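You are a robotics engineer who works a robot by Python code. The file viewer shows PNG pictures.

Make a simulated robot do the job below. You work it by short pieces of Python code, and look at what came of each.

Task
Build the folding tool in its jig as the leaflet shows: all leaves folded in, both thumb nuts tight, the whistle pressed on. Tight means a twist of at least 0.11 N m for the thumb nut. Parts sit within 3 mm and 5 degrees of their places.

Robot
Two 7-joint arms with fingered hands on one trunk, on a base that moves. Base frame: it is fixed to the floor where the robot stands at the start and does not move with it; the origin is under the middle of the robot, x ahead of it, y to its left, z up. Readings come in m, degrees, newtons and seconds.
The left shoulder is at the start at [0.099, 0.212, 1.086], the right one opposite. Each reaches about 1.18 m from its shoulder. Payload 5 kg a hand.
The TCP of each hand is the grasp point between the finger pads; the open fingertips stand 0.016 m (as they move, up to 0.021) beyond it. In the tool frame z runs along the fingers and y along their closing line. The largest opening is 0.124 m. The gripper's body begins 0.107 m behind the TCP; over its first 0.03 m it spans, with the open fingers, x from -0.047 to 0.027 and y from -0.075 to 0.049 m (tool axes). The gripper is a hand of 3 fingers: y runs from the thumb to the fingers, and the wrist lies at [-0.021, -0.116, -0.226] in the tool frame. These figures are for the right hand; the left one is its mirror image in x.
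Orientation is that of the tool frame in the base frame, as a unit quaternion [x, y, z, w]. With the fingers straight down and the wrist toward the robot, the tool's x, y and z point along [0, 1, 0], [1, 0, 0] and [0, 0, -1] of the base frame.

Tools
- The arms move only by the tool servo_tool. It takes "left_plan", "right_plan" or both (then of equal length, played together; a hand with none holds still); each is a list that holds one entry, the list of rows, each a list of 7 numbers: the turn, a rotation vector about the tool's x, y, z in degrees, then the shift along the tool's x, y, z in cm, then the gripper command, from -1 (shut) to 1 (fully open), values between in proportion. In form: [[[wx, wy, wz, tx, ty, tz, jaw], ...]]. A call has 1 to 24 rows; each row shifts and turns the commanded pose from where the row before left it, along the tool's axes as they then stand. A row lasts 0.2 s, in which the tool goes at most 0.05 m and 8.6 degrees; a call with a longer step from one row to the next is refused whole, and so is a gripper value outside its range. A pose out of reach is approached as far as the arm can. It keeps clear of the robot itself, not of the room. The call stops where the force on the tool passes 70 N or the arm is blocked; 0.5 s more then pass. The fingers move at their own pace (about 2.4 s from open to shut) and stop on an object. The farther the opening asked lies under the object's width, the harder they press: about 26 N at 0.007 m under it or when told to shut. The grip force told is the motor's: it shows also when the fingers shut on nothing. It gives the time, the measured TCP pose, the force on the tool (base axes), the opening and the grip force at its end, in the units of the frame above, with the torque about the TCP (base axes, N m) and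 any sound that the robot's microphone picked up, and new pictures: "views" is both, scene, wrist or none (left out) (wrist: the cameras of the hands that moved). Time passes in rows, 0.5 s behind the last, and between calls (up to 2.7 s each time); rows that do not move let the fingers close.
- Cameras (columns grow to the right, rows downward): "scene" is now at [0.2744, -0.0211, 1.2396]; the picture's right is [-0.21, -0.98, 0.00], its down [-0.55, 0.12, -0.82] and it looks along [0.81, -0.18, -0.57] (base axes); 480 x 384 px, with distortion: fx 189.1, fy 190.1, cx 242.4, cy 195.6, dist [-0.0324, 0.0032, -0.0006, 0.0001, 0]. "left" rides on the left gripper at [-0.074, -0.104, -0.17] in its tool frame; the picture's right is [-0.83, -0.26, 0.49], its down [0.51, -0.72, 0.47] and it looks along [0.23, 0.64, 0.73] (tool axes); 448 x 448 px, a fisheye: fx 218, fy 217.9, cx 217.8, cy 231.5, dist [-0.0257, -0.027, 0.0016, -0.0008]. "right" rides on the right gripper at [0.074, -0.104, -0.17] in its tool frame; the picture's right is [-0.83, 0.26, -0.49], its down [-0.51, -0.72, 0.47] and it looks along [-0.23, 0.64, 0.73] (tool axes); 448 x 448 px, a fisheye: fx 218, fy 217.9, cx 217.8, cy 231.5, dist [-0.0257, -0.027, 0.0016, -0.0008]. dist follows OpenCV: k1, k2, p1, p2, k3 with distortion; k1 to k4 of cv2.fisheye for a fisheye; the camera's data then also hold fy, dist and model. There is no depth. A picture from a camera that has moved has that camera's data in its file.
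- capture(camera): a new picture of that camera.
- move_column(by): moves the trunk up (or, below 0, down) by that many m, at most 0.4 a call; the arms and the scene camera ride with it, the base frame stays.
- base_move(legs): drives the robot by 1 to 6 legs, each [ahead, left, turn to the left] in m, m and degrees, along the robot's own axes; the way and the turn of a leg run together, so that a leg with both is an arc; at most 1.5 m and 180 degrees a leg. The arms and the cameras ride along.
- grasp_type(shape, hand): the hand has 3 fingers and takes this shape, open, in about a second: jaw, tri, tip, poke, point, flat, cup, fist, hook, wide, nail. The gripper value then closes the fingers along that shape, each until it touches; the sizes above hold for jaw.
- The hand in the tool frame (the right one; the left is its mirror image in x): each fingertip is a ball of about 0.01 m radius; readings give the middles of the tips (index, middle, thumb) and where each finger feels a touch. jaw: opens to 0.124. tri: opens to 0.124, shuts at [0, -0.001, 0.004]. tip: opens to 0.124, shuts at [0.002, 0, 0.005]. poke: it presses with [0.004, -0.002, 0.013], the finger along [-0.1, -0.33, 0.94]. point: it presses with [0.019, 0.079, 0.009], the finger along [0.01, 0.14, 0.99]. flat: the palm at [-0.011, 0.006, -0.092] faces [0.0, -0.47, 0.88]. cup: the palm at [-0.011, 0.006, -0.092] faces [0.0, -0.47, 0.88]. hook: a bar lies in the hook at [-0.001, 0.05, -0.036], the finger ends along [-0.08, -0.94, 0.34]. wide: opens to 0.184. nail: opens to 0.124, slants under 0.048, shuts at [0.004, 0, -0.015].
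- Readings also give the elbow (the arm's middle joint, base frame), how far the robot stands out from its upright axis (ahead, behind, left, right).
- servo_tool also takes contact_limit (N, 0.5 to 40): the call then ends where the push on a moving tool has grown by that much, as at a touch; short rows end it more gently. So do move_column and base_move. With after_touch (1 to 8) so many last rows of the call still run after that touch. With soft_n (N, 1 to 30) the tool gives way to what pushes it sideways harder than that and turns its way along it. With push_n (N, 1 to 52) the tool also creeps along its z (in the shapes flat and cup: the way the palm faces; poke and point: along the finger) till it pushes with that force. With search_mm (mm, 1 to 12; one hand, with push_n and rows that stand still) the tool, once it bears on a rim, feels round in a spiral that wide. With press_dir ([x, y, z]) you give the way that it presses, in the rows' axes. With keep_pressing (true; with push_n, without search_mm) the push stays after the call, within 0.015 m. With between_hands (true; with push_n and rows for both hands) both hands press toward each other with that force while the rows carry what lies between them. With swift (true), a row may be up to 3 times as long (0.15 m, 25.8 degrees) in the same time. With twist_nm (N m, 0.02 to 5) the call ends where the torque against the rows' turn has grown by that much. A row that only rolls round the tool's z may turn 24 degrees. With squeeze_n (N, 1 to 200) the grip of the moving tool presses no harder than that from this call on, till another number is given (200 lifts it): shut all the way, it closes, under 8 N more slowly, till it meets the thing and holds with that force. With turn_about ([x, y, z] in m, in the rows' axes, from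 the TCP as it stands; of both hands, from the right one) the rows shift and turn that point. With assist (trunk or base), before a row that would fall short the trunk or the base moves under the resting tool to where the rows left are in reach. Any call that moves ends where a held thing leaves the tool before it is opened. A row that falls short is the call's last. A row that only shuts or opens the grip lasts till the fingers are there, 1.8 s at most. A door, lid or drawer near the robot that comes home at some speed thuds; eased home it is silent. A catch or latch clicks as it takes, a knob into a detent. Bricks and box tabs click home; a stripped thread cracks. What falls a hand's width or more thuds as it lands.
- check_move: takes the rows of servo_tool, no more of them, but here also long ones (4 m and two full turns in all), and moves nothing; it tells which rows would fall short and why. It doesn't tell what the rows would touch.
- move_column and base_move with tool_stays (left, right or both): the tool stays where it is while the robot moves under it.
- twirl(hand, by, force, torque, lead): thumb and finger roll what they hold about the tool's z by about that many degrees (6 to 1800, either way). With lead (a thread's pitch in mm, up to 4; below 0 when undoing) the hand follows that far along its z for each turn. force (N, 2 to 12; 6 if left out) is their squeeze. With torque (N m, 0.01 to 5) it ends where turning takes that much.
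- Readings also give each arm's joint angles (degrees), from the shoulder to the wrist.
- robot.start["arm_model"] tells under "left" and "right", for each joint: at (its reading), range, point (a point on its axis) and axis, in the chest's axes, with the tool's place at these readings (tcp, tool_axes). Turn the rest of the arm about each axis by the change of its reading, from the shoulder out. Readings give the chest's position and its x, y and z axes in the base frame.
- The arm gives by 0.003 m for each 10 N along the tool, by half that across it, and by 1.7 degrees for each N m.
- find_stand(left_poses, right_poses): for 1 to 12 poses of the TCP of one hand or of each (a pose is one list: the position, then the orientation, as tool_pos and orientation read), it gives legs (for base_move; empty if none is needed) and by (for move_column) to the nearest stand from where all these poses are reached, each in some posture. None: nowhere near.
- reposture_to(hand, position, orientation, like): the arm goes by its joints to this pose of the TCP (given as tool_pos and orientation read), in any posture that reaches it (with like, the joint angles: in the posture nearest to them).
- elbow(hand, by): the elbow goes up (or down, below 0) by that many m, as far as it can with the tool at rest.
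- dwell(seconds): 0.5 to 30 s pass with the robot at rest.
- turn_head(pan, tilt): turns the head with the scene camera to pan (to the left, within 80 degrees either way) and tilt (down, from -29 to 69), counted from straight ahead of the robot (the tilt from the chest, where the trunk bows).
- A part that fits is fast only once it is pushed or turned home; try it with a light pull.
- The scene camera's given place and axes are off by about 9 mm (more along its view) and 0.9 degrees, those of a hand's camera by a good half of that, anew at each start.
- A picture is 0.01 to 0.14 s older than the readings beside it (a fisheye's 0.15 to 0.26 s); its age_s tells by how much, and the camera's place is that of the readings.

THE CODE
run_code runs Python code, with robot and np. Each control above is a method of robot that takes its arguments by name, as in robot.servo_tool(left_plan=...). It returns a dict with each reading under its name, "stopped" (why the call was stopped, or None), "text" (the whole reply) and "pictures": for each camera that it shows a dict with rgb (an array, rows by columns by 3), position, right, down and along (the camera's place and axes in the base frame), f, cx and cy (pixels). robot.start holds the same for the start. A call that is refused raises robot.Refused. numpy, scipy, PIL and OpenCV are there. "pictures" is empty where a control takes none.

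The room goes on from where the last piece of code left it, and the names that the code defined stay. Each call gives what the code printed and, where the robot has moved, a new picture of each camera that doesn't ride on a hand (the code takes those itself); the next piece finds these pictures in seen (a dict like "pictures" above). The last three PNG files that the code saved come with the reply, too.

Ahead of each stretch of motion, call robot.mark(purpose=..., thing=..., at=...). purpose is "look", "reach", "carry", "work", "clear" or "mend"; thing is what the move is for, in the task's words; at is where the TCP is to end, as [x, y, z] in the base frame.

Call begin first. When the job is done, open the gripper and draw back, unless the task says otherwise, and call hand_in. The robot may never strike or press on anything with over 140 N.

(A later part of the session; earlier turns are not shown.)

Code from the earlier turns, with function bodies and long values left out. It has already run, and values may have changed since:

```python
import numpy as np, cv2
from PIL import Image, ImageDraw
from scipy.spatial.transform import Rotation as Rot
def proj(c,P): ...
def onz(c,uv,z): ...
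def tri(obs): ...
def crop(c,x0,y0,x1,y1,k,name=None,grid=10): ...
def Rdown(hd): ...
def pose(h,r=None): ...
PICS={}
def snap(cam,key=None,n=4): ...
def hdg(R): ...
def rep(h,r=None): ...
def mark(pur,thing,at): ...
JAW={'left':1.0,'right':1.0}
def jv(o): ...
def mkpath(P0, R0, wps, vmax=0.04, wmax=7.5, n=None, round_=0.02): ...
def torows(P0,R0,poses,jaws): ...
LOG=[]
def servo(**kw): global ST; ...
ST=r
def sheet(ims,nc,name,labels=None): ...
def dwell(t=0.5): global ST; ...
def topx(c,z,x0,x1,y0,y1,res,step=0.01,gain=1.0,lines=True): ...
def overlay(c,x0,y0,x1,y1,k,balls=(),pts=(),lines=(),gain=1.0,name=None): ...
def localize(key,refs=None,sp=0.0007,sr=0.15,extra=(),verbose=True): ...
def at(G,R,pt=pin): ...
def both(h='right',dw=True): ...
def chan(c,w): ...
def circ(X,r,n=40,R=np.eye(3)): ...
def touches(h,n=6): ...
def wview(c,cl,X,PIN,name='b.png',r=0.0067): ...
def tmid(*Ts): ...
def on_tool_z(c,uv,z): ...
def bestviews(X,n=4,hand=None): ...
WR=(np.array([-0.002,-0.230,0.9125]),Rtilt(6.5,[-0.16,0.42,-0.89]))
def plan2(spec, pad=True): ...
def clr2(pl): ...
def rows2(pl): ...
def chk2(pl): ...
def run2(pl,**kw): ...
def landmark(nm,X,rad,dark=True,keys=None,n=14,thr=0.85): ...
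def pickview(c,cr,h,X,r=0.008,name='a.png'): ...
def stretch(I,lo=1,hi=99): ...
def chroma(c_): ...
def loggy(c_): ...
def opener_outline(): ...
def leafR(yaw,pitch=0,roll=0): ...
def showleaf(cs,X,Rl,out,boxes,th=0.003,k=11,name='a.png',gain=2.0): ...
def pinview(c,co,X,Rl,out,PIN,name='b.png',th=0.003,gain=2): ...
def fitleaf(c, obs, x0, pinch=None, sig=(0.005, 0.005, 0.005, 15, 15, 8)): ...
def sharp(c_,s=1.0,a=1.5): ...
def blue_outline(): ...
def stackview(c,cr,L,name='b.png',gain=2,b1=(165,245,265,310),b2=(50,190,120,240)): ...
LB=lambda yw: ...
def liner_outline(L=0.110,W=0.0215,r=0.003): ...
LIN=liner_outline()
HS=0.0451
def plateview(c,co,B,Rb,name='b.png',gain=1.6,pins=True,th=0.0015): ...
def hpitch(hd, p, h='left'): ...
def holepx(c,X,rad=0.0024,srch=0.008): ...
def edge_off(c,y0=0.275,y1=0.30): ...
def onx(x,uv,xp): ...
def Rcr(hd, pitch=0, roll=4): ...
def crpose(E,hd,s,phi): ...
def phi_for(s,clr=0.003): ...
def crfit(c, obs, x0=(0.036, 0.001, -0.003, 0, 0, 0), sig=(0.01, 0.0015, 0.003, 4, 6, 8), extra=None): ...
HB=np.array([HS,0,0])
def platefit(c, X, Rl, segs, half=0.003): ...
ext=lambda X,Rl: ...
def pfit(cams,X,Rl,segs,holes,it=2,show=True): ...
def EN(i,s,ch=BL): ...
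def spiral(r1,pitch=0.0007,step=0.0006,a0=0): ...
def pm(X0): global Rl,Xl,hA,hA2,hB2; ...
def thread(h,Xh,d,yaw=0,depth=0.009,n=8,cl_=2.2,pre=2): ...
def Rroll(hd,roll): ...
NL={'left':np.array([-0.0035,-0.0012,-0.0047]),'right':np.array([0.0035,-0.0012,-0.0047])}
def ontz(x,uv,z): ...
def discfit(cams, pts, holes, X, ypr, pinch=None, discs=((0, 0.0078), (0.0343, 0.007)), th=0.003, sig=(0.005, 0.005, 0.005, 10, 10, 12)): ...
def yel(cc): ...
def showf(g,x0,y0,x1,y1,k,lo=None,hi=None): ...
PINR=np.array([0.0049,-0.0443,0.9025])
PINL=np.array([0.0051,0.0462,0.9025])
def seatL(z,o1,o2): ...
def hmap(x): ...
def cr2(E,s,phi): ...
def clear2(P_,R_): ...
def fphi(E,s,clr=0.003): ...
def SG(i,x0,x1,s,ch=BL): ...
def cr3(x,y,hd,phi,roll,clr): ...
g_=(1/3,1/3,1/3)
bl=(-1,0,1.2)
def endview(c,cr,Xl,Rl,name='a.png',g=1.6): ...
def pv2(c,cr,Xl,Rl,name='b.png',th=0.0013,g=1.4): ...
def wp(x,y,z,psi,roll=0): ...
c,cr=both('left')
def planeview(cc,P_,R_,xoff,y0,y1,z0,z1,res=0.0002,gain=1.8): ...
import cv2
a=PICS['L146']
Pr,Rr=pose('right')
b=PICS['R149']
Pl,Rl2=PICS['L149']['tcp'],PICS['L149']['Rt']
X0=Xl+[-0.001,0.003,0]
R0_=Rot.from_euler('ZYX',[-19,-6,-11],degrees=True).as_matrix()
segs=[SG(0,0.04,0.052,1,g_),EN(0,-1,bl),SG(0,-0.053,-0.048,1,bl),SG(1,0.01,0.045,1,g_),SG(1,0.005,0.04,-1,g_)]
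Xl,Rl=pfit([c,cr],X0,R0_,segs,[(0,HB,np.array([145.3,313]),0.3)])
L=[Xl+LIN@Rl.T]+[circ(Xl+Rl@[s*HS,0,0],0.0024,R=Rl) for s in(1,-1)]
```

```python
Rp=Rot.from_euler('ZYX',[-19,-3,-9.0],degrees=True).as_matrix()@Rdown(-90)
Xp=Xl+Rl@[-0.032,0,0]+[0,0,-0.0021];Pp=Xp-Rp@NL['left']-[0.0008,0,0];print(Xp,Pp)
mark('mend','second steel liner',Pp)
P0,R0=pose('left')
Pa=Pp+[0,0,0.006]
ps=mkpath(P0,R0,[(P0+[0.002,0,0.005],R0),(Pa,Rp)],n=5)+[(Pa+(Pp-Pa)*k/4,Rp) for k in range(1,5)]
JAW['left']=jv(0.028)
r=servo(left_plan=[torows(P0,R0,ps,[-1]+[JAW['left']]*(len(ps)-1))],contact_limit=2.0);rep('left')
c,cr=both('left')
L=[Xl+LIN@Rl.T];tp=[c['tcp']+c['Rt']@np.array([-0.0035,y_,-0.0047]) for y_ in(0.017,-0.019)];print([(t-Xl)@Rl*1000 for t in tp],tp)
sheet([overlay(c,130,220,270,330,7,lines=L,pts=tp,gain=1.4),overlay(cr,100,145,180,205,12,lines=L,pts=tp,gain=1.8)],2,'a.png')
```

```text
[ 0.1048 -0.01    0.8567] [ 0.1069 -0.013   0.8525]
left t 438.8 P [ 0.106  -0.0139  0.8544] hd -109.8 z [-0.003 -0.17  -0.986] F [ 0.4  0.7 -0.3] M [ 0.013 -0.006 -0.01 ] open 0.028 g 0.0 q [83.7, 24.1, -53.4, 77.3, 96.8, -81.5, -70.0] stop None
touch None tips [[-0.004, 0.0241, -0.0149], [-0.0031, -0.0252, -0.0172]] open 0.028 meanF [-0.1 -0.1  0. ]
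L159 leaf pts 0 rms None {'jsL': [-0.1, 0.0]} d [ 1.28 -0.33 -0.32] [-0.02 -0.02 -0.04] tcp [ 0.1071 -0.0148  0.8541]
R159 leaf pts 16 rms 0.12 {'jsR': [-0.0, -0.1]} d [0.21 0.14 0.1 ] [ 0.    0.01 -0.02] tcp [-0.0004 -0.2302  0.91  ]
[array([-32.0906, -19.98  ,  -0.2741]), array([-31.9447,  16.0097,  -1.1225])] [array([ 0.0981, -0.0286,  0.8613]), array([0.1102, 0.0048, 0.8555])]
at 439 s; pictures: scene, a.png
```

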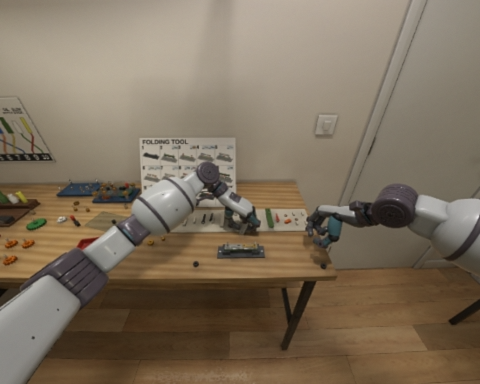

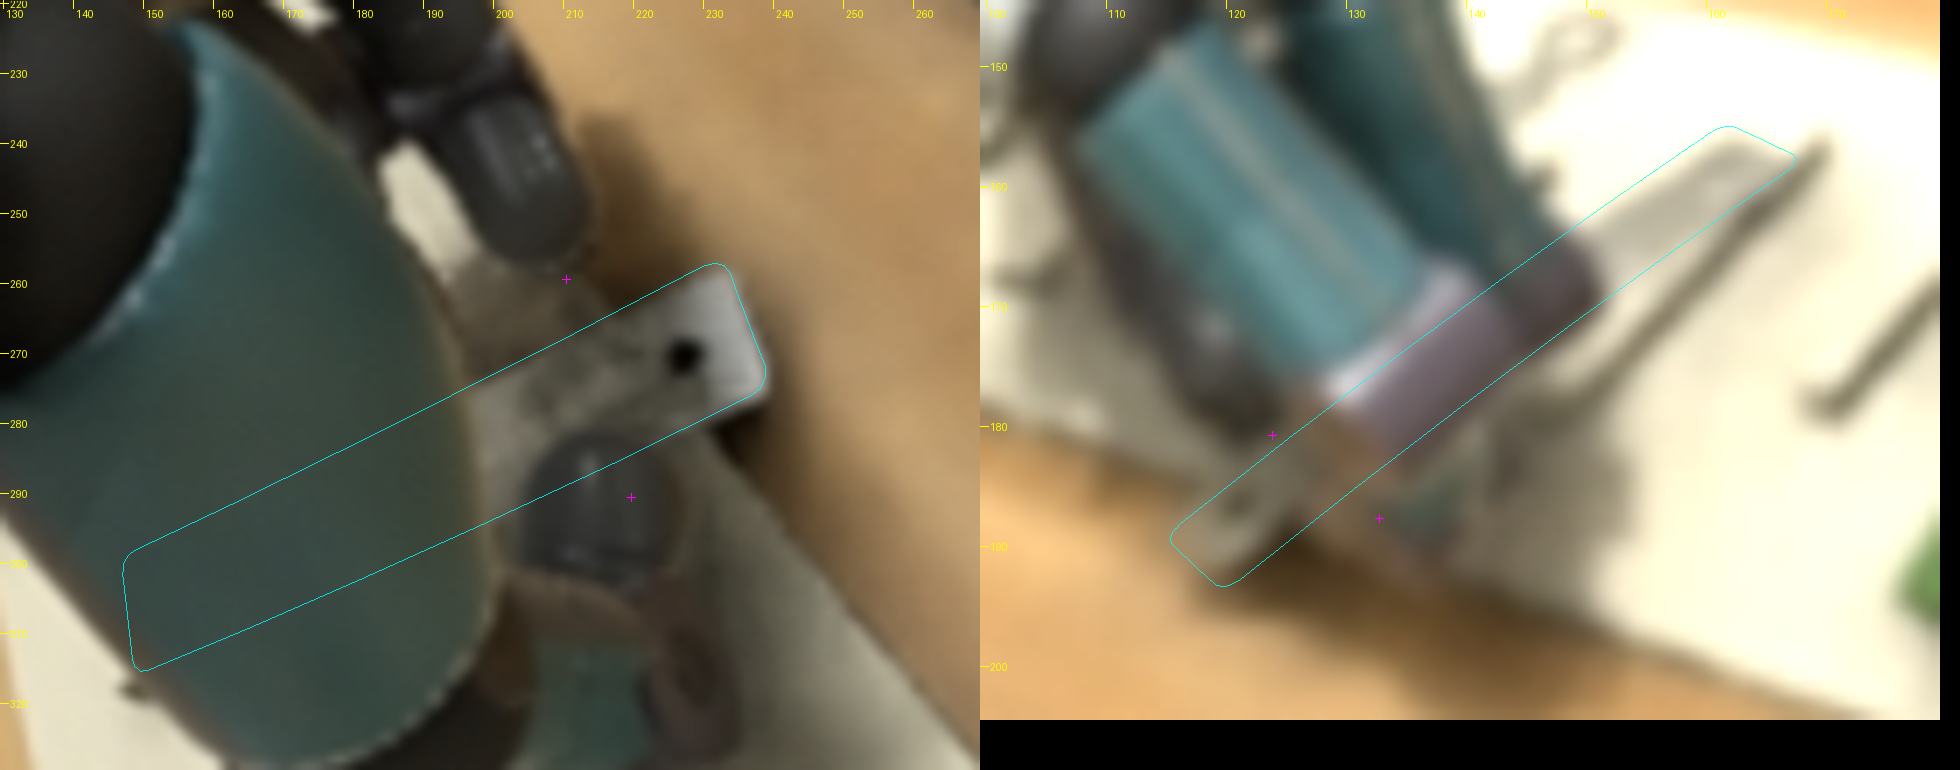

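```python
P0,R0=pose('left');Pq=P0+[0.0003,0.0012,-0.0016]
rows=torows(P0,R0,[(Pq,R0)]*2,[JAW['left']]*2)+[[0,0,0,0,0,0,-1.0]];JAW['left']=-1
r=servo(left_plan=[rows],squeeze_n=1.6);rep('left');print(ST['left_touch'],ST['left_fingertips'])
c,cr=both('left',dw=False)
sheet([overlay(c,130,220,270,330,7,lines=L,gain=1.4),overlay(cr,100,145,180,205,12,lines=L,gain=1.8)],2,'a.png')
```

```text
left t 440.9 P [ 0.1062 -0.0123  0.8513] hd -109.8 z [-0.003 -0.168 -0.986] F [-0.4  0.5  0.8] M [ 0.013 -0.006 -0.01 ] open 0.0129 g 1.8 q [83.6, 24.1, -53.4, 77.3, 96.8, -81.4, -70.2] stop None
[[-0.0021, 0.0068, -0.0076], None, [-0.0026, -0.0192, -0.0058]] [[-0.0061, 0.0144, -0.0151], [0.0132, -0.0035, -0.058], [-0.0029, -0.0207, -0.0172]]
touch [[-0.0021, 0.0068, -0.0076], None, [-0.0026, -0.0192, -0.0058]] tips [[-0.0061, 0.0144, -0.0151], [-0.0029, -0.0207, -0.0172]] open 0.0129 meanF [ 0.1 -0.1  1.4]
L160 leaf pts 0 rms None {'jsL': [-0.1, 0.0]} d [ 0.81 -0.66 -0.07] [-0. -0.  0.] tcp [ 0.1067 -0.014   0.8519]
R160 leaf pts 15 rms 0.1 {'jsR': [-0.1, -0.0]} d [-0.03  0.25  0.17] [ 0.03 -0.   -0.02] tcp [-0.0007 -0.2302  0.9101]
at 441 s; pictures: scene, a.png
```

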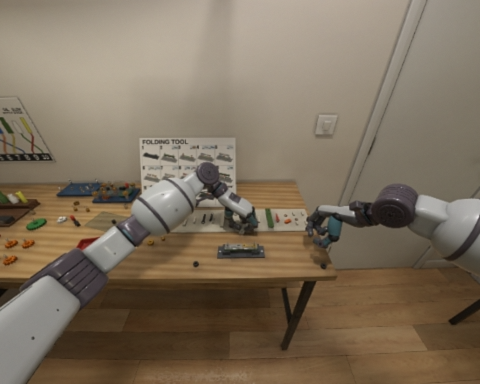

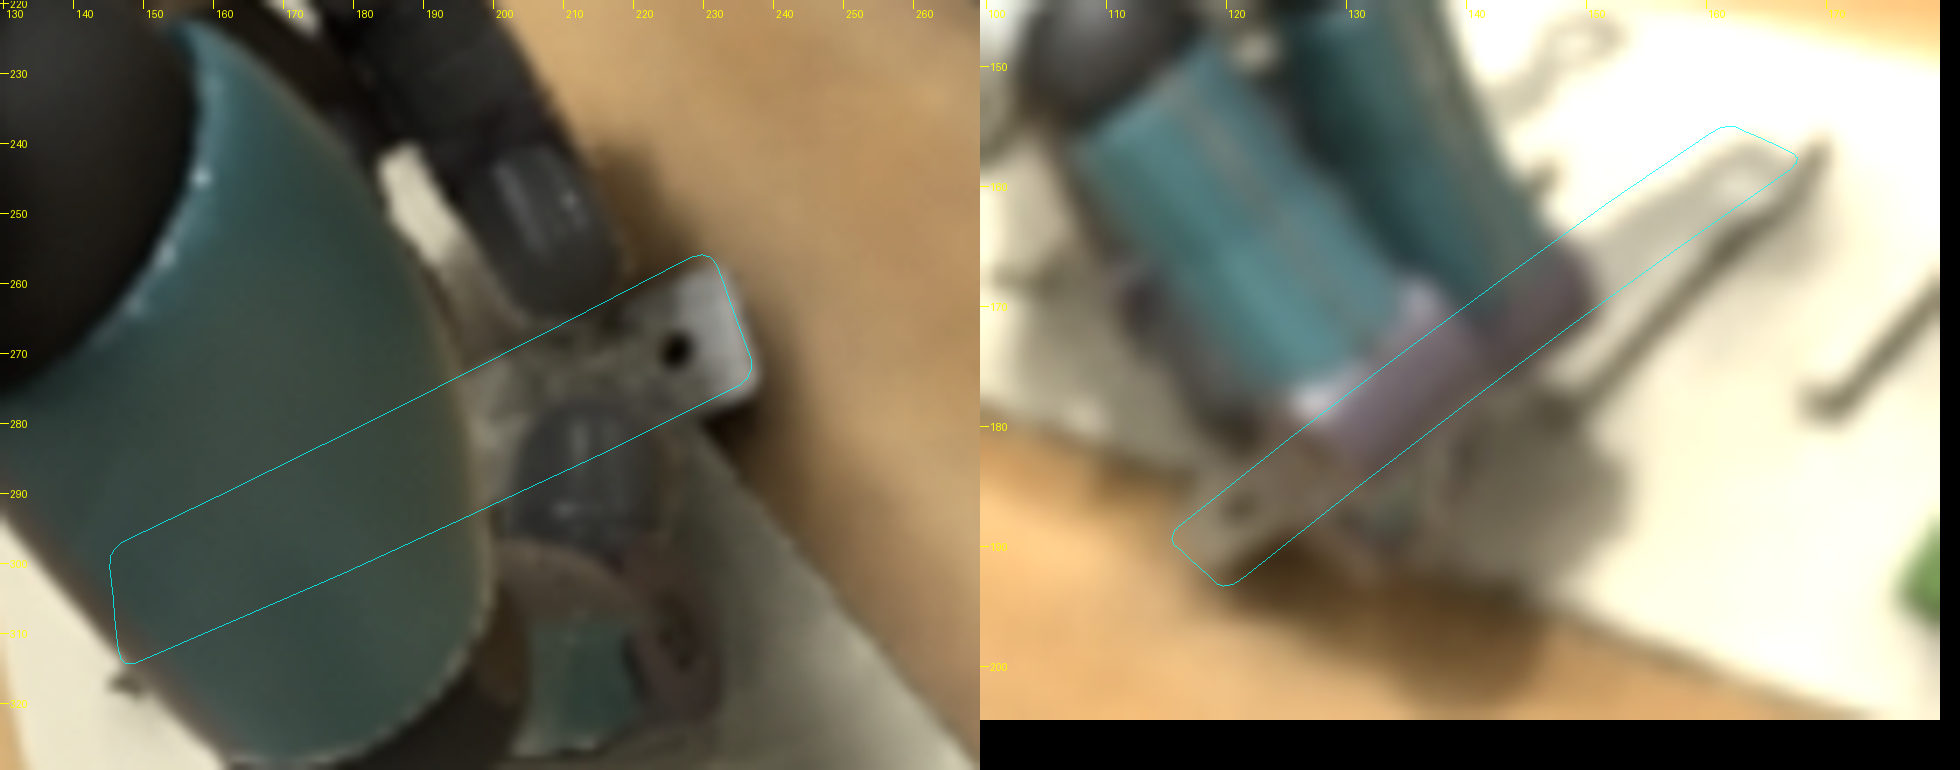

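```python
Gt=np.array([-0.003,-0.0035,-0.007]);P0,R0=pose('left');print(P0+R0@Gt)
def wp(x,y,z,psi,roll=0): return at([x,y,z],Rot.from_euler('ZYX',[psi,0,roll],degrees=True).as_matrix()@Rdown(-90),Gt)
w1=[wp(0.102,-0.012,0.8625,-17,-6),wp(0.099,-0.023,0.864,-10,-2),wp(0.092,-0.037,0.864,0)]
w2=[wp(0.072,-0.056,0.862,12),wp(0.066,-0.085,0.8585,27),wp(0.063,-0.118,0.8565,38),wp(0.036,-0.14,0.855,36),wp(-0.005,-0.15,0.8545,14),wp(-0.035,-0.15,0.854,0)]
full=mkpath(P0,R0,w1+w2,n=400)
cum=np.r_[0,np.cumsum([np.linalg.norm(full[i+1][0]-full[i][0])+0.0008*np.degrees(Rot.from_matrix(full[i+1][1]@full[i][1].T).magnitude()) for i in range(399)])]
vel=np.r_[0.25,0.4,0.5,0.6,0.7,0.85,np.ones(15),0.8,0.55,0.25];s_=np.cumsum(vel)/vel.sum()*cum[-1]
ps=[full[min(399,np.searchsorted(cum,s))] for s in s_]
Pr,Rr=pose('right');WR2=(Pr+[-0.01,-0.10,0.01],Rr)
pr=mkpath(Pr,Rr,[WR2],n=14);pr+=[pr[-1]]*10
rl=torows(P0,R0,ps,[-1]*24);rr=torows(Pr,Rr,pr,[JAW['right']]*24)
print(np.round([np.linalg.norm(x[3:6]) for x in rl],2),np.round([np.linalg.norm(x[:3]) for x in rl],1))
print(robot.check_move(left_plan=[rl],right_plan=[rr])['text'])
```

```text
[ 0.1046 -0.0069  0.8575]
[0.29 0.39 0.49 0.57 0.68 0.87 1.16 1.18 1.03 1.11 1.12 1.2  1.3  1.32 1.5  1.43 1.2  1.07 1.04 1.11 1.11 0.93 0.65 0.25] [1.9 2.9 3.8 4.2 4.9 5.7 5.2 5.  5.7 6.  5.2 4.4 4.2 1.5 0.7 1.1 4.7 5.5 6.3 6.  5.2 4.2 2.9 1.1]
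every row is in reach
left fingertips at the last pose, as now bent (base frame): [[0.534, -0.122, 0.863], [0.558, -0.112, 0.907], [0.549, -0.091, 0.864]]
right fingertips at the last pose, as now bent (base frame): [[0.517, -0.289, 0.933], [0.492, -0.319, 0.965], [0.484, -0.284, 0.937]]
at 441 s; pictures: scene
```

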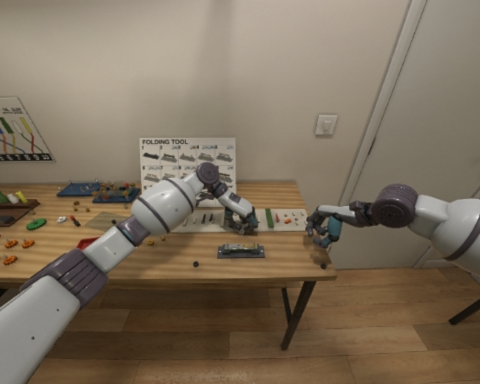

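```python
mark('mend','second steel liner',ps[-1][0])
r=servo(left_plan=[rl],right_plan=[rr]);rep('left');rep('right');print(ST['left_touch'],ST['left_fingertips'])
c,cr=both('left',dw=False)
Image.fromarray(c['rgb']).resize((896,896),Image.BICUBIC).save('b.png')
sheet([topx(cc,0.852,-0.11,0.20,-0.22,0.03,0.0003,gain=1.3,lines=False) for cc in(c,cr)],2,'a.png')
```

```text
left t 446.1 P [-0.0327 -0.1521  0.8484] hd -89.8 z [ 0.    -0.002 -1.   ] F [ 0.1  0.5 -0.2] M [ 0.005 -0.041 -0.01 ] open 0.0102 g 0.9 q [82.5, 21.4, -65.5, 102.2, 71.9, -69.9, -21.0] stop None
right t 446.1 P [-0.01   -0.33    0.9195] hd 8.0 z [-0.161  0.419 -0.894] F [ 0.4 -1.1 -0.1] M [-0.013  0.006  0.   ] open 0.013 g 0.1 q [78.8, 79.5, -60.2, 114.8, 87.3, -46.6, 33.0] stop None
[[-0.003, 0.006, -0.007], None, [0.0014, -0.013, -0.0062]] [[-0.0059, 0.0123, -0.0141], [0.0122, -0.0034, -0.0609], [-0.0022, -0.0193, -0.0158]]
touch [[-0.003, 0.006, -0.007], None, [0.0014, -0.013, -0.0062]] tips [[-0.0059, 0.0123, -0.0141], [-0.0022, -0.0193, -0.0158]] open 0.0102 meanF None
L161 leaf pts 0 rms None {'jsR': [-0.1, 0.1]} d [2.31 0.47 0.85] [ 0.04 -0.01 -0.07] tcp [-0.03   -0.153   0.8489]
R161 leaf pts 1 rms 0.02 {} d [ 0.04 -0.02  0.03] [ 0.01 -0.01 -0.02] tcp [-0.01   -0.3302  0.9192]
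at 446 s; pictures: scene, b.png, a.png
```

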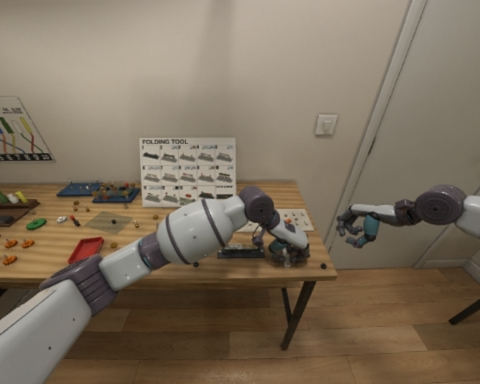

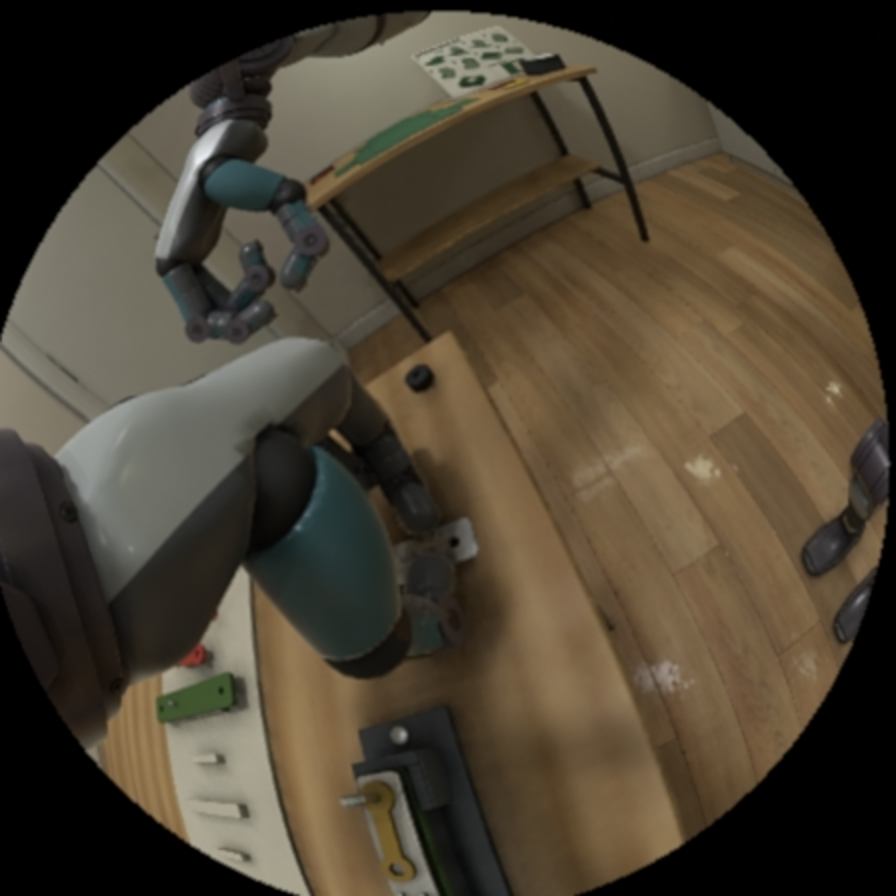

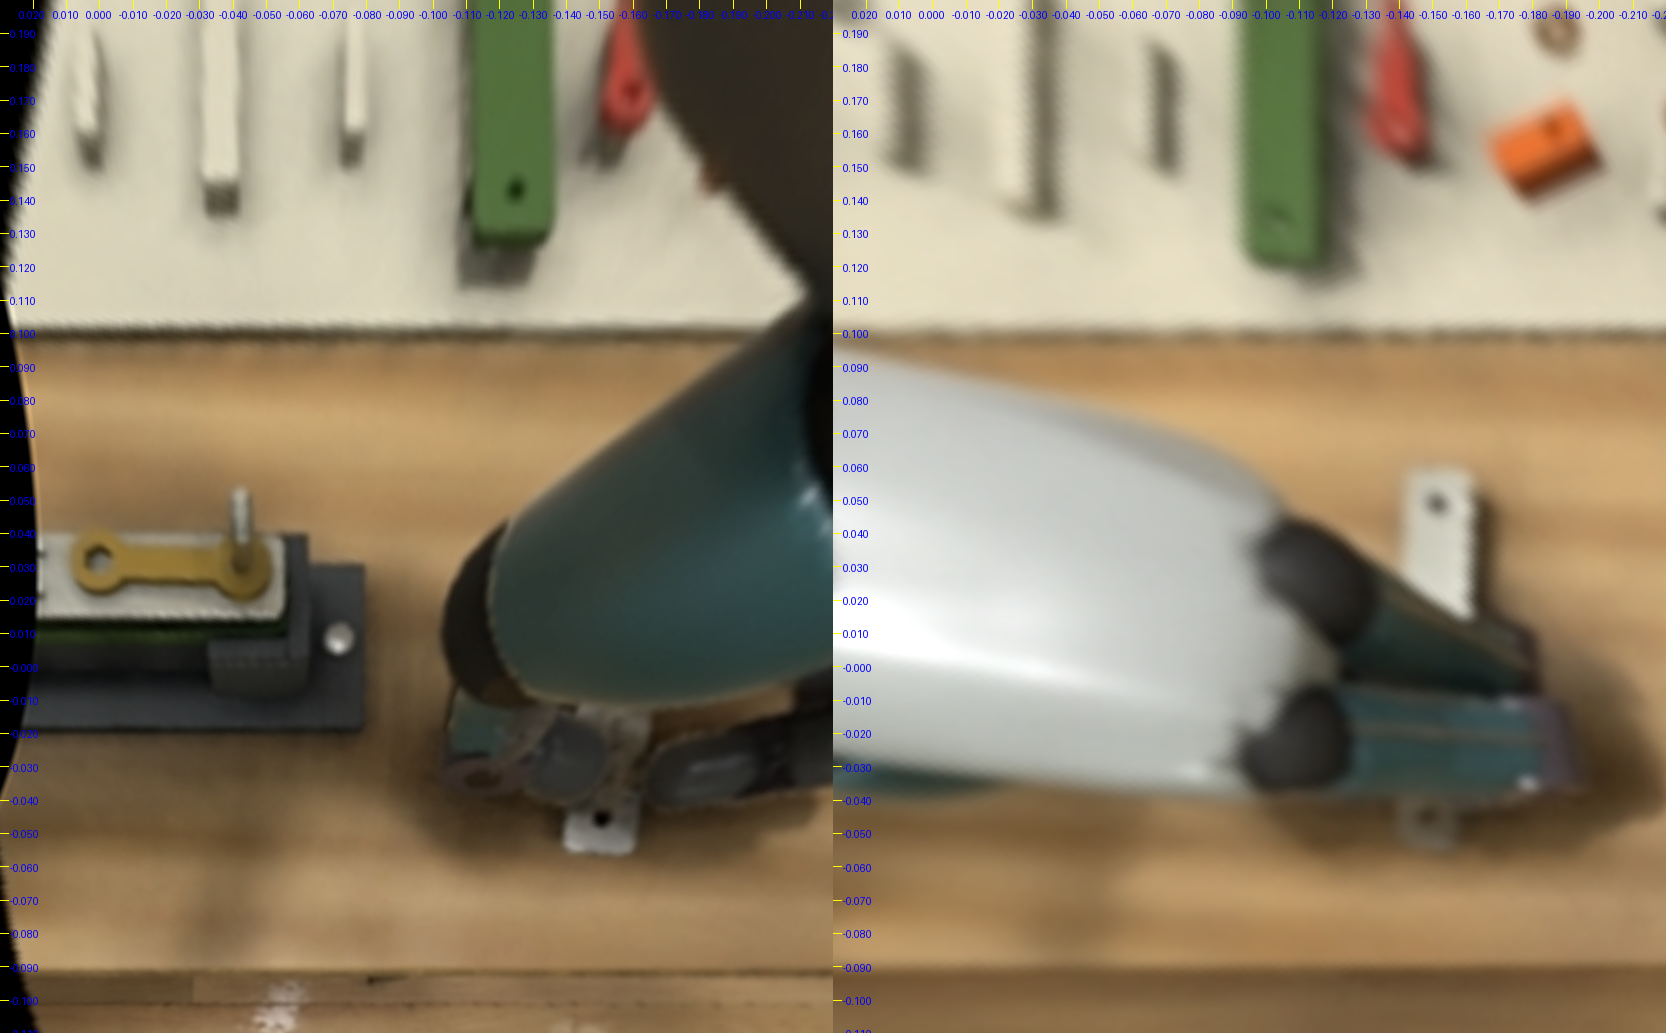

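```python
uA=holepx(c,[-0.0455,-0.1503,0.852],srch=0.004);uB=holepx(cr,[0.0488,-0.1515,0.852],srch=0.004);print(uA,uB)
sheet([crop(np.clip(c['rgb']*1.4,0,255).astype(np.uint8),185,240,255,300,13),crop(np.clip(cr['rgb']*1.2,0,255).astype(np.uint8),60,150,190,290,7)],2,'a.png')
```

```text
(array([226.0022, 270.7926]), np.float32(0.87624055)) (array([131.6549, 215.7134]), np.float32(0.9784852))
at 446 s; pictures: a.png
```

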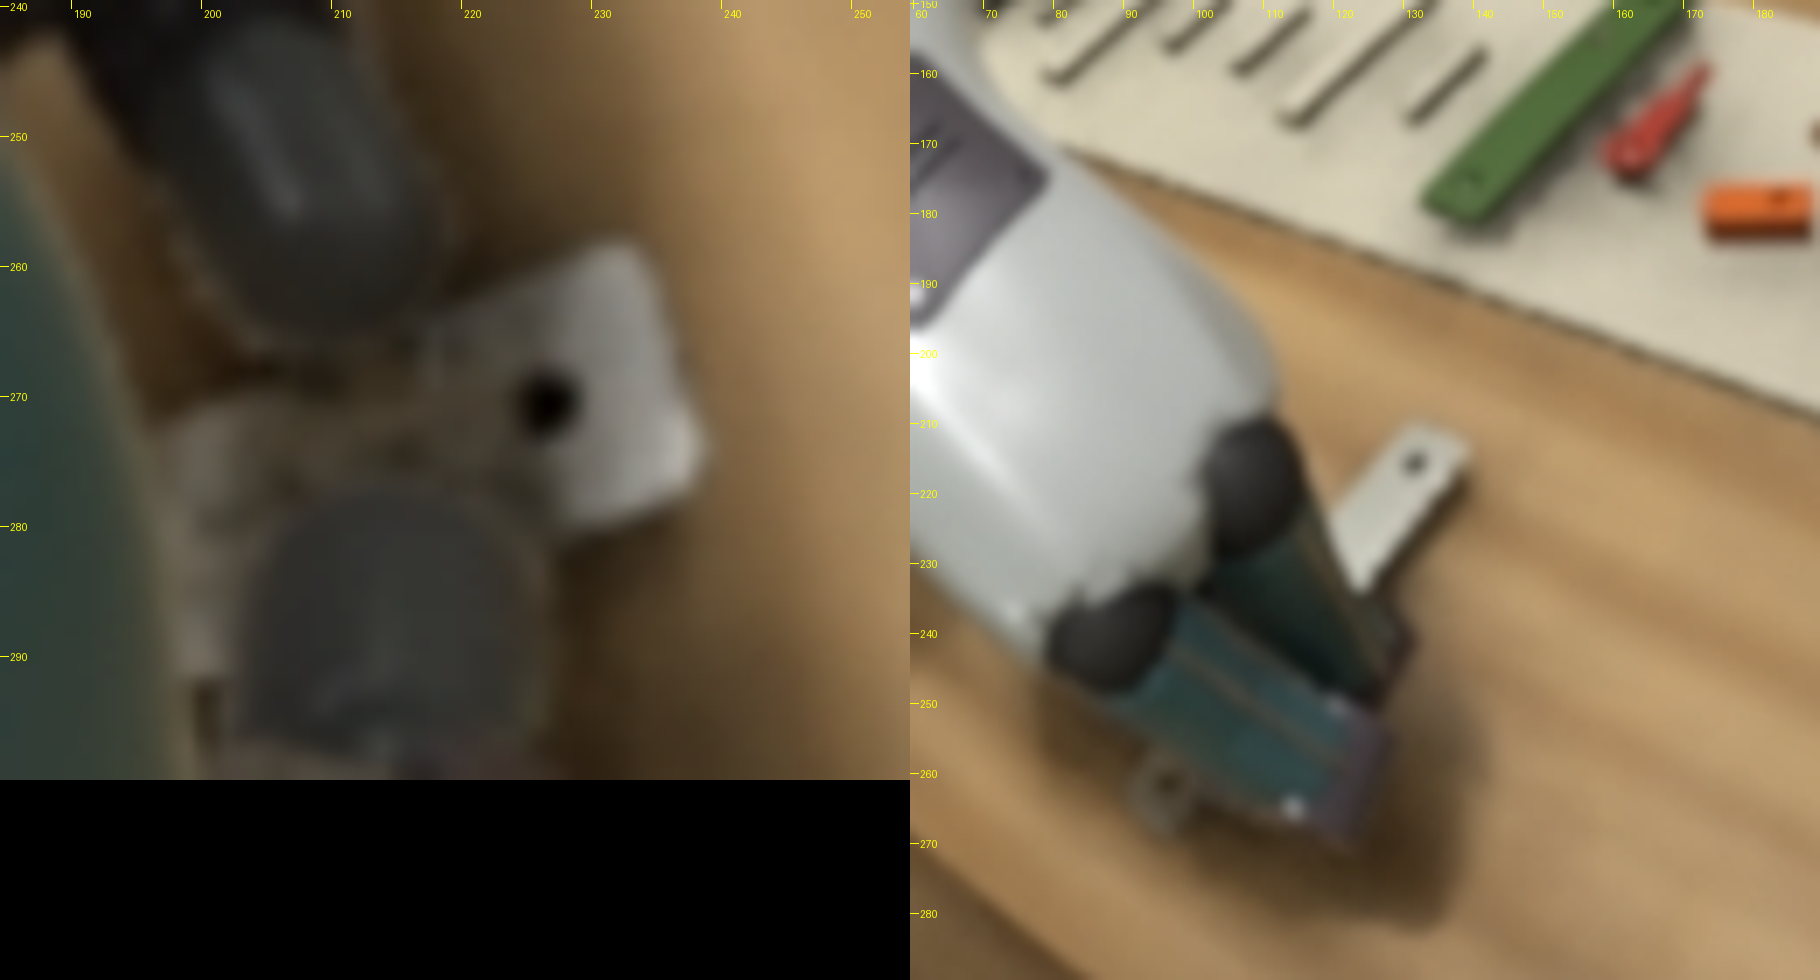

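```python
uA2=np.array([96.3,261.4])
A=tri([(c,np.array([226.6,270.5])),(cr,uA2)]) if True else None
print(A)
```

```text
(array([-0.0456, -0.1495,  0.8538]), [array([-0.5,  0.2]), array([-0.1,  0.3])])
at 446 s; pictures: none, as the robot has not moved
```

```python
A=A[0]
for z in [0.8505,0.853,0.856,0.859,0.862]:
    B=onz(cr,uB[0],z);print(z,B.round(4),np.linalg.norm(B-A).round(4))
sc=snap('scene');u=proj(sc,[0,-0.15,0.853]).astype(int)
crop(np.clip(sc['rgb']*1.5,0,255).astype(np.uint8),u[0]-25,u[1]-25,u[0]+25,u[1]+20,16,'a.png')
```

```text
0.8505 [ 0.0497 -0.15    0.8505] 0.0954
0.853 [ 0.0484 -0.1518  0.853 ] 0.094
0.856 [ 0.0468 -0.154   0.856 ] 0.0926
0.859 [ 0.0452 -0.1562  0.859 ] 0.0912
0.862 [ 0.0436 -0.1584  0.862 ] 0.0901
at 446 s; pictures: a.png
```

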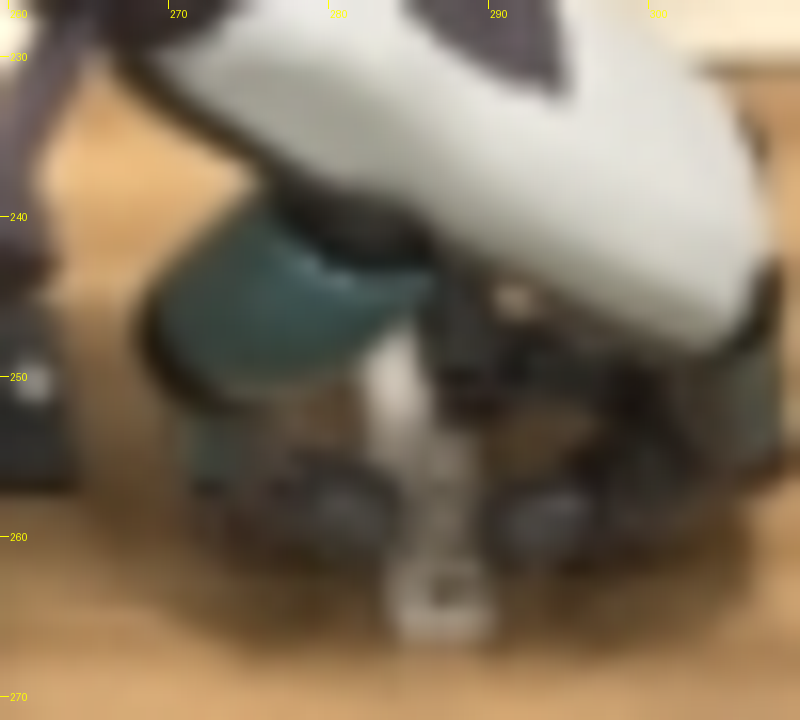

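```python
for k in range(3):
    dwell(1.5);cc=snap('right');cl=snap('left')
    print(ST['t'],ST['left_opening'],ST['left_gripper_force'],ST['left_touch'],holepx(cc,onz(cc,uB[0],0.86),srch=0.006)[0],holepx(cl,onz(cl,np.array([226.6,270.5]),0.854),srch=0.004)[0])
```

```text
447.6 0.0102 1.6 [[-0.0034, 0.0066, -0.0068], None, [0.0011, -0.0129, -0.0059]] [131.2992 216.566 ] [226.0002 270.8746]
449.1 0.0102 0.9 [[-0.0027, 0.0056, -0.0068], None, [0.0008, -0.0129, -0.0056]] [131.2983 216.5498] [226.0069 270.8527]
450.6 0.0102 1.6 [[-0.0033, 0.0062, -0.0076], None, [0.0011, -0.0135, -0.0059]] [131.3084 216.5402] [226.0064 270.8783]
at 451 s; pictures: scene
```

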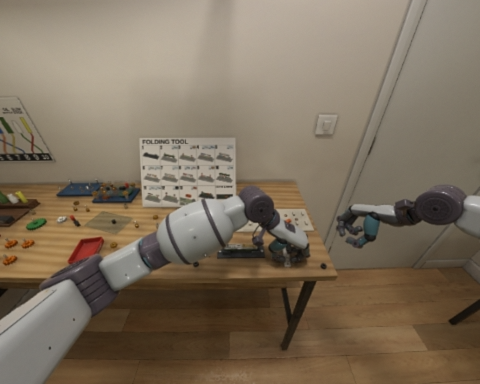

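```python
a=localize('R131');b=localize('L131');print(a['position'],b['tcp'])
sheet([overlay(a,30,150,150,260,8,pts=[PINL,PINR],gain=1.4),overlay(b,110,220,280,350,6,pts=[PINL,PINR],gain=1.4)],2,'a.png')
```

```text
R131 leaf pts 19 rms 0.12 {'jsR': [-0.1, -0.1]} d [0.06 0.52 0.2 ] [-0.    0.03 -0.03] tcp [-0.0008 -0.2305  0.9101]
L131 leaf pts 33 rms 0.13 {'jsR': [-0.1, -0.1], 'nutL': [-0.0, -0.1]} d [ 0.8  -0.12 -0.06] [0.04 0.06 0.07] tcp [ 0.0062 -0.0252  0.9018]
[-0.0815 -0.2456  1.1078] [ 0.0062 -0.0252  0.9018]
at 451 s; pictures: none, as the robot has not moved
```

```python
_sheet0=sheet
def sheet(ims,nc,name,labels=None):
    _sheet0(ims,nc,name,labels);I=Image.open(name)
    if max(I.size)>1980: f=1980/max(I.size);I.resize((int(I.width*f),int(I.height*f)),Image.BICUBIC).save(name)
sheet([overlay(a,30,150,150,260,8,pts=[PINL,PINR],gain=1.4),overlay(b,110,220,280,350,6,pts=[PINL,PINR],gain=1.4)],2,'a.png')
```

```text
at 451 s; pictures: a.png
```

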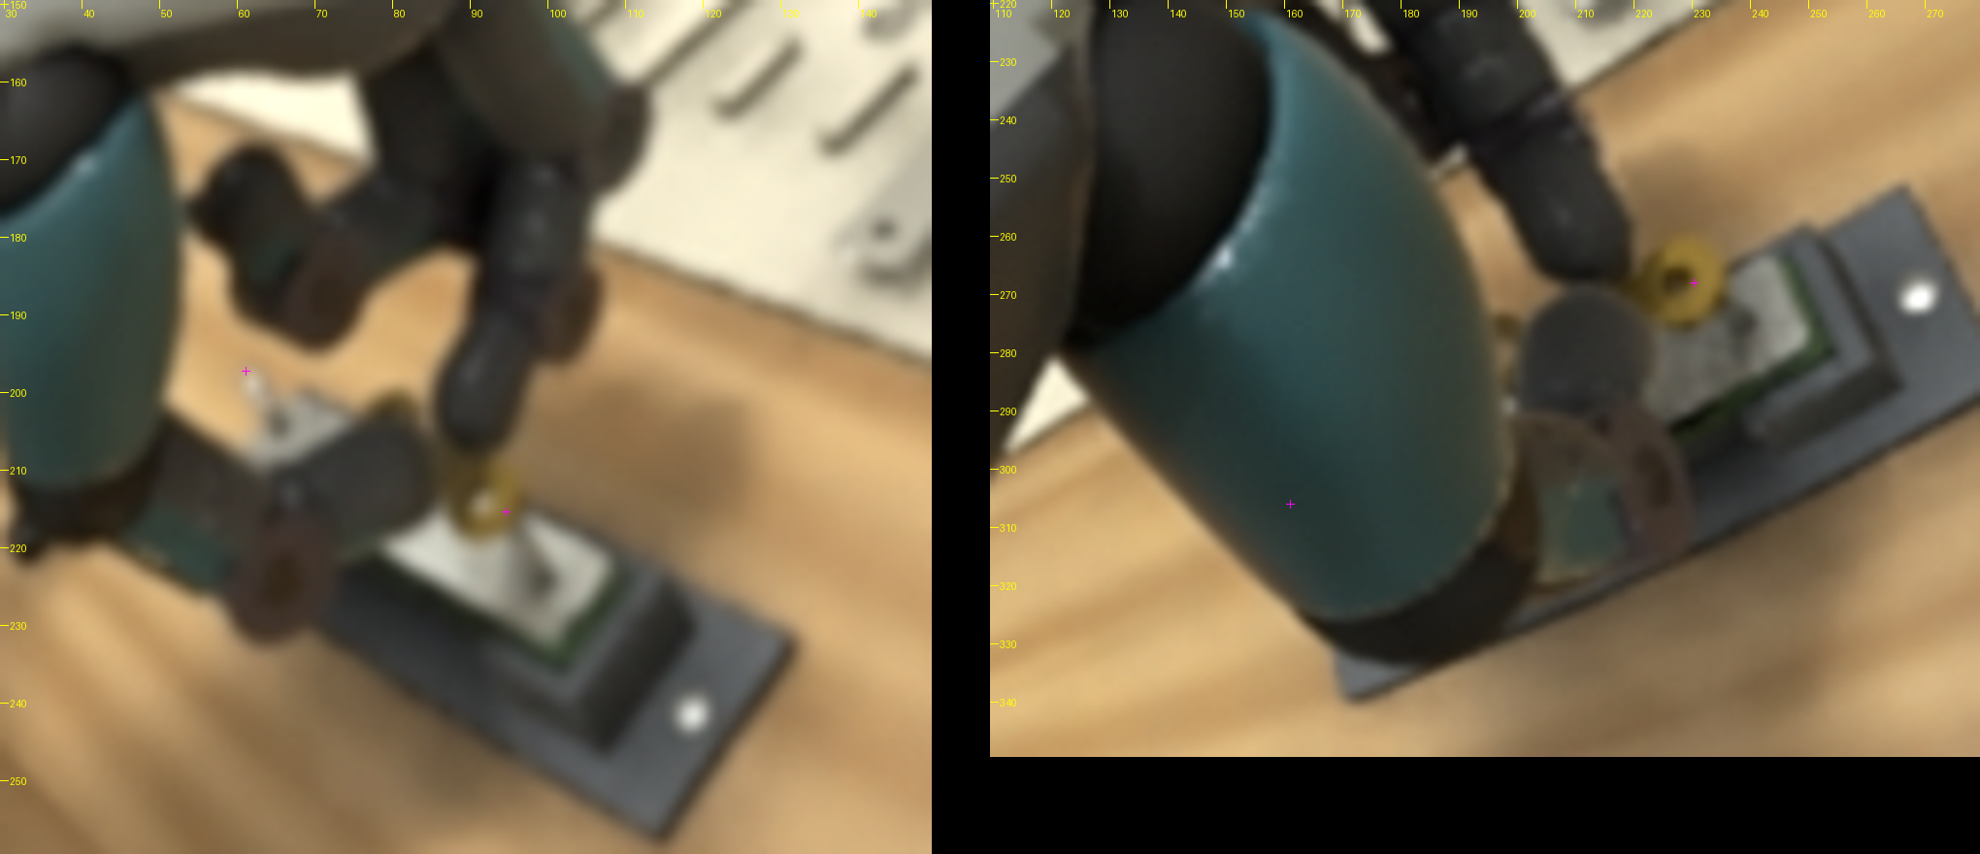

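```python
from scipy.optimize import brentq
def onsphere(cc,uv,A,Ln=2*HS,z0=-0.03,z1=0.03):
    z=brentq(lambda z:np.linalg.norm(onz(cc,uv,z)-A)-Ln,A[2]+z0,A[2]+z1);return onz(cc,uv,z)
B=onsphere(cr,np.array([131.3,216.55]),A,z0=-0.01,z1=0.02);print(A,B)
At=(A-c['tcp'])@c['Rt'];Bt=(B-c['tcp'])@c['Rt'];e=(Bt-At)/np.linalg.norm(Bt-At);print(At,Bt,np.degrees([np.arctan2(e[1],e[0]),np.arcsin(-e[2])]))
def aim(e_tool,R,target):
    v=R@e_tool;t=np.array(target,float);t/=np.linalg.norm(t);a=np.cross(v,t);return Rot.from_rotvec(a/np.linalg.norm(a)*np.arcsin(np.linalg.norm(a))).as_matrix()@R
tg=PINL-PINR+[0,0,0.003]
Rj=aim(e,Rdown(5),tg);Pj=PINR+[0,0,0.006]-Rj@At-Rj[:,0]*0.001;print(Pj,hdg(Rj),Rj[:,2])
P0,R0=pose('left')
wps=[(P0+[0,0.002,0.018],R0),(np.array([-0.026,-0.13,0.90]),Rdown(-72)),(np.array([-0.008,-0.07,0.916]),Rdown(-25)),(Pj+[0,-0.003,0.011],Rj),(Pj,Rj)]
ps=mkpath(P0,R0,wps,n=24)
Pr,Rr=pose('right');pr=[(Pr,Rr)]*8+mkpath(Pr,Rr,[WR],n=14);pr+=[pr[-1]]*2
rl=torows(P0,R0,ps,[-1]*24);rr=torows(Pr,Rr,pr,[JAW['right']]*24)
print(np.round([np.linalg.norm(x[3:6]) for x in rl],2),np.round([np.linalg.norm(x[:3]) for x in rl],1))
print(np.array([p+R@Bt for p,R in ps])[::2].round(3))
print(robot.check_move(left_plan=[rl],right_plan=[rr])['text'])
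```

```text
[-0.0456 -0.1495  0.8538] [ 0.0443 -0.1557  0.8577]
[-0.0156 -0.0035 -0.005 ] [ 0.0744  0.0028 -0.0086] [4.0326 2.3138]
[ 0.0074 -0.0296  0.9034] 3.9071827567894273 [-0.0007 -0.0072 -1.    ]
[0.94 1.34 1.25 1.05 0.86 0.67 0.63 0.63 0.63 0.62 0.62 0.62 0.62 0.62 0.61 0.61 0.62 0.64 0.65 0.65 0.63 0.61 0.49 0.99] [0.  1.5 4.5 4.5 4.5 4.5 4.5 4.5 4.5 4.5 4.5 4.5 4.5 4.5 4.5 4.5 4.5 4.5 4.5 4.5 4.5 4.5 2.8 0. ]
[[ 0.042 -0.154  0.866]
 [ 0.043 -0.139  0.891]
 [ 0.045 -0.117  0.906]
 [ 0.045 -0.095  0.912]
 [ 0.043 -0.073  0.917]
 [ 0.04  -0.052  0.921]
 [ 0.035 -0.032  0.923]
 [ 0.03  -0.014  0.924]
 [ 0.024  0.003  0.925]
 [ 0.019  0.018  0.924]
 [ 0.013  0.032  0.923]
 [ 0.005  0.043  0.921]]
every row is in reach
left fingertips at the last pose, as now bent (base frame): [[0.638, -0.022, 0.917], [0.627, 0.001, 0.963], [0.607, -0.009, 0.919]]
right fingertips at the last pose, as now bent (base frame): [[0.561, -0.198, 0.926], [0.536, -0.228, 0.959], [0.528, -0.193, 0.931]]
at 451 s; pictures: scene
```

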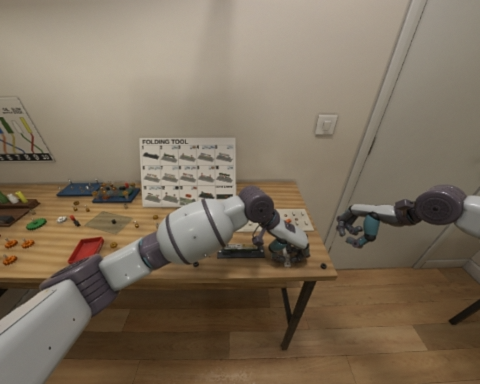

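```python
def smooth(P0,R0,wps,n,up=4,down=4,kd=0.0008):
    full=[(P0,R0)]+mkpath(P0,R0,wps,n=600)
    cum=np.r_[0,np.cumsum([np.linalg.norm(full[i+1][0]-full[i][0])+kd*np.degrees(Rot.from_matrix(full[i+1][1]@full[i][1].T).magnitude()) for i in range(600)])]
    k=np.arange(n);vel=np.minimum(1,np.minimum((k+1)/(up+1),(n-k)/(down+1)));s_=np.cumsum(vel)/vel.sum()*cum[-1]
    return [full[min(600,np.searchsorted(cum,s-1e-12))] for s in s_[:-1]]+[full[-1]]
ps=smooth(P0,R0,wps,24,3,4)
rl=torows(P0,R0,ps,[-1]*24)
print(np.round([np.linalg.norm(x[3:6]) for x in rl],2),np.round([np.linalg.norm(x[:3]) for x in rl],1))
assert max(np.linalg.norm(x[:3]) for x in rl)<8.4
mark('carry','second steel liner',Pj)
r=servo(left_plan=[rl],right_plan=[rr]);rep('left');rep('right')
c,cr=both('left')
def lin_from(A,B,roll=0):
    ex=(B-A)/np.linalg.norm(B-A);ey=np.cross([0,0,1],ex);ey/=np.linalg.norm(ey);return (A+B)/2,np.array([ex,ey,np.cross(ex,ey)]).T@Rot.from_euler('x',roll,degrees=True).as_matrix()
Xl,Rl=lin_from(c['tcp']+c['Rt']@At,c['tcp']+c['Rt']@Bt)
def pv3(c,cr,Xl,Rl,name='b.png',g=1.4):
    L=[Xl+LIN@Rl.T]+[circ(Xl+Rl@[s*HS,0,0],0.0024,R=Rl) for s in(1,-1)]+[[p_,p_-[0,0,0.017]] for p_ in(PINL,PINR)]
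    sheet([overlay(c,190,245,260,300,13,lines=ll,gain=g) for ll in(L,[])]+[overlay(cr,45,182,115,232,13,lines=ll,gain=g) for ll in(L,[])],2,name)
pv3(c,cr,Xl,Rl)
```

```text
[0.31 0.7  0.84 1.   0.93 0.91 0.84 0.8  0.79 0.77 0.79 0.79 0.78 0.76 0.8  0.77 0.77 0.8  0.79 0.77 0.63 0.58 0.45 0.22] [0.  0.  0.1 3.3 3.5 4.  4.5 5.5 5.6 5.5 5.6 5.6 5.6 5.5 5.8 5.6 5.5 5.5 5.5 5.5 4.6 1.4 0.  0. ]
left t 455.7 P [ 0.0085 -0.0311  0.9021] hd 3.5 z [ 0.001 -0.006 -1.   ] F [ 0.5 -0.2  0. ] M [-0.02   0.024  0.03 ] open 0.0102 g 1.8 q [77.6, 23.7, -59.5, 119.3, 22.9, -105.6, 68.6] stop None
right t 455.7 P [-0.0015 -0.2297  0.9124] hd 8.0 z [-0.161  0.419 -0.894] F [0.4 0.5 0. ] M [ 0.021  0.03  -0.02 ] open 0.013 g 0.0 q [81.3, 70.6, -62.3, 119.2, 73.5, -50.7, 49.0] stop None
touch [[-0.0029, 0.007, -0.0071], None, [0.001, -0.0127, -0.006]] tips [[-0.0059, 0.0123, -0.0141], [-0.0022, -0.0193, -0.0158]] open 0.0102 meanF [ 0.1  0.1 -0.2]
L162 leaf pts 38 rms 0.11 {'jsR': [-0.2, -0.1], 'nutL': [-0.1, -0.0]} d [ 0.8   0.88 -0.28] [-0.03  0.16  0.04] tcp [ 0.0098 -0.0298  0.9027]
R162 leaf pts 19 rms 0.14 {'jsR': [-0.1, -0.0]} d [-0.25  0.27  0.16] [-0.04 -0.03 -0.04] tcp [-0.0024 -0.2297  0.9123]
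at 456 s; pictures: scene, b.png
```

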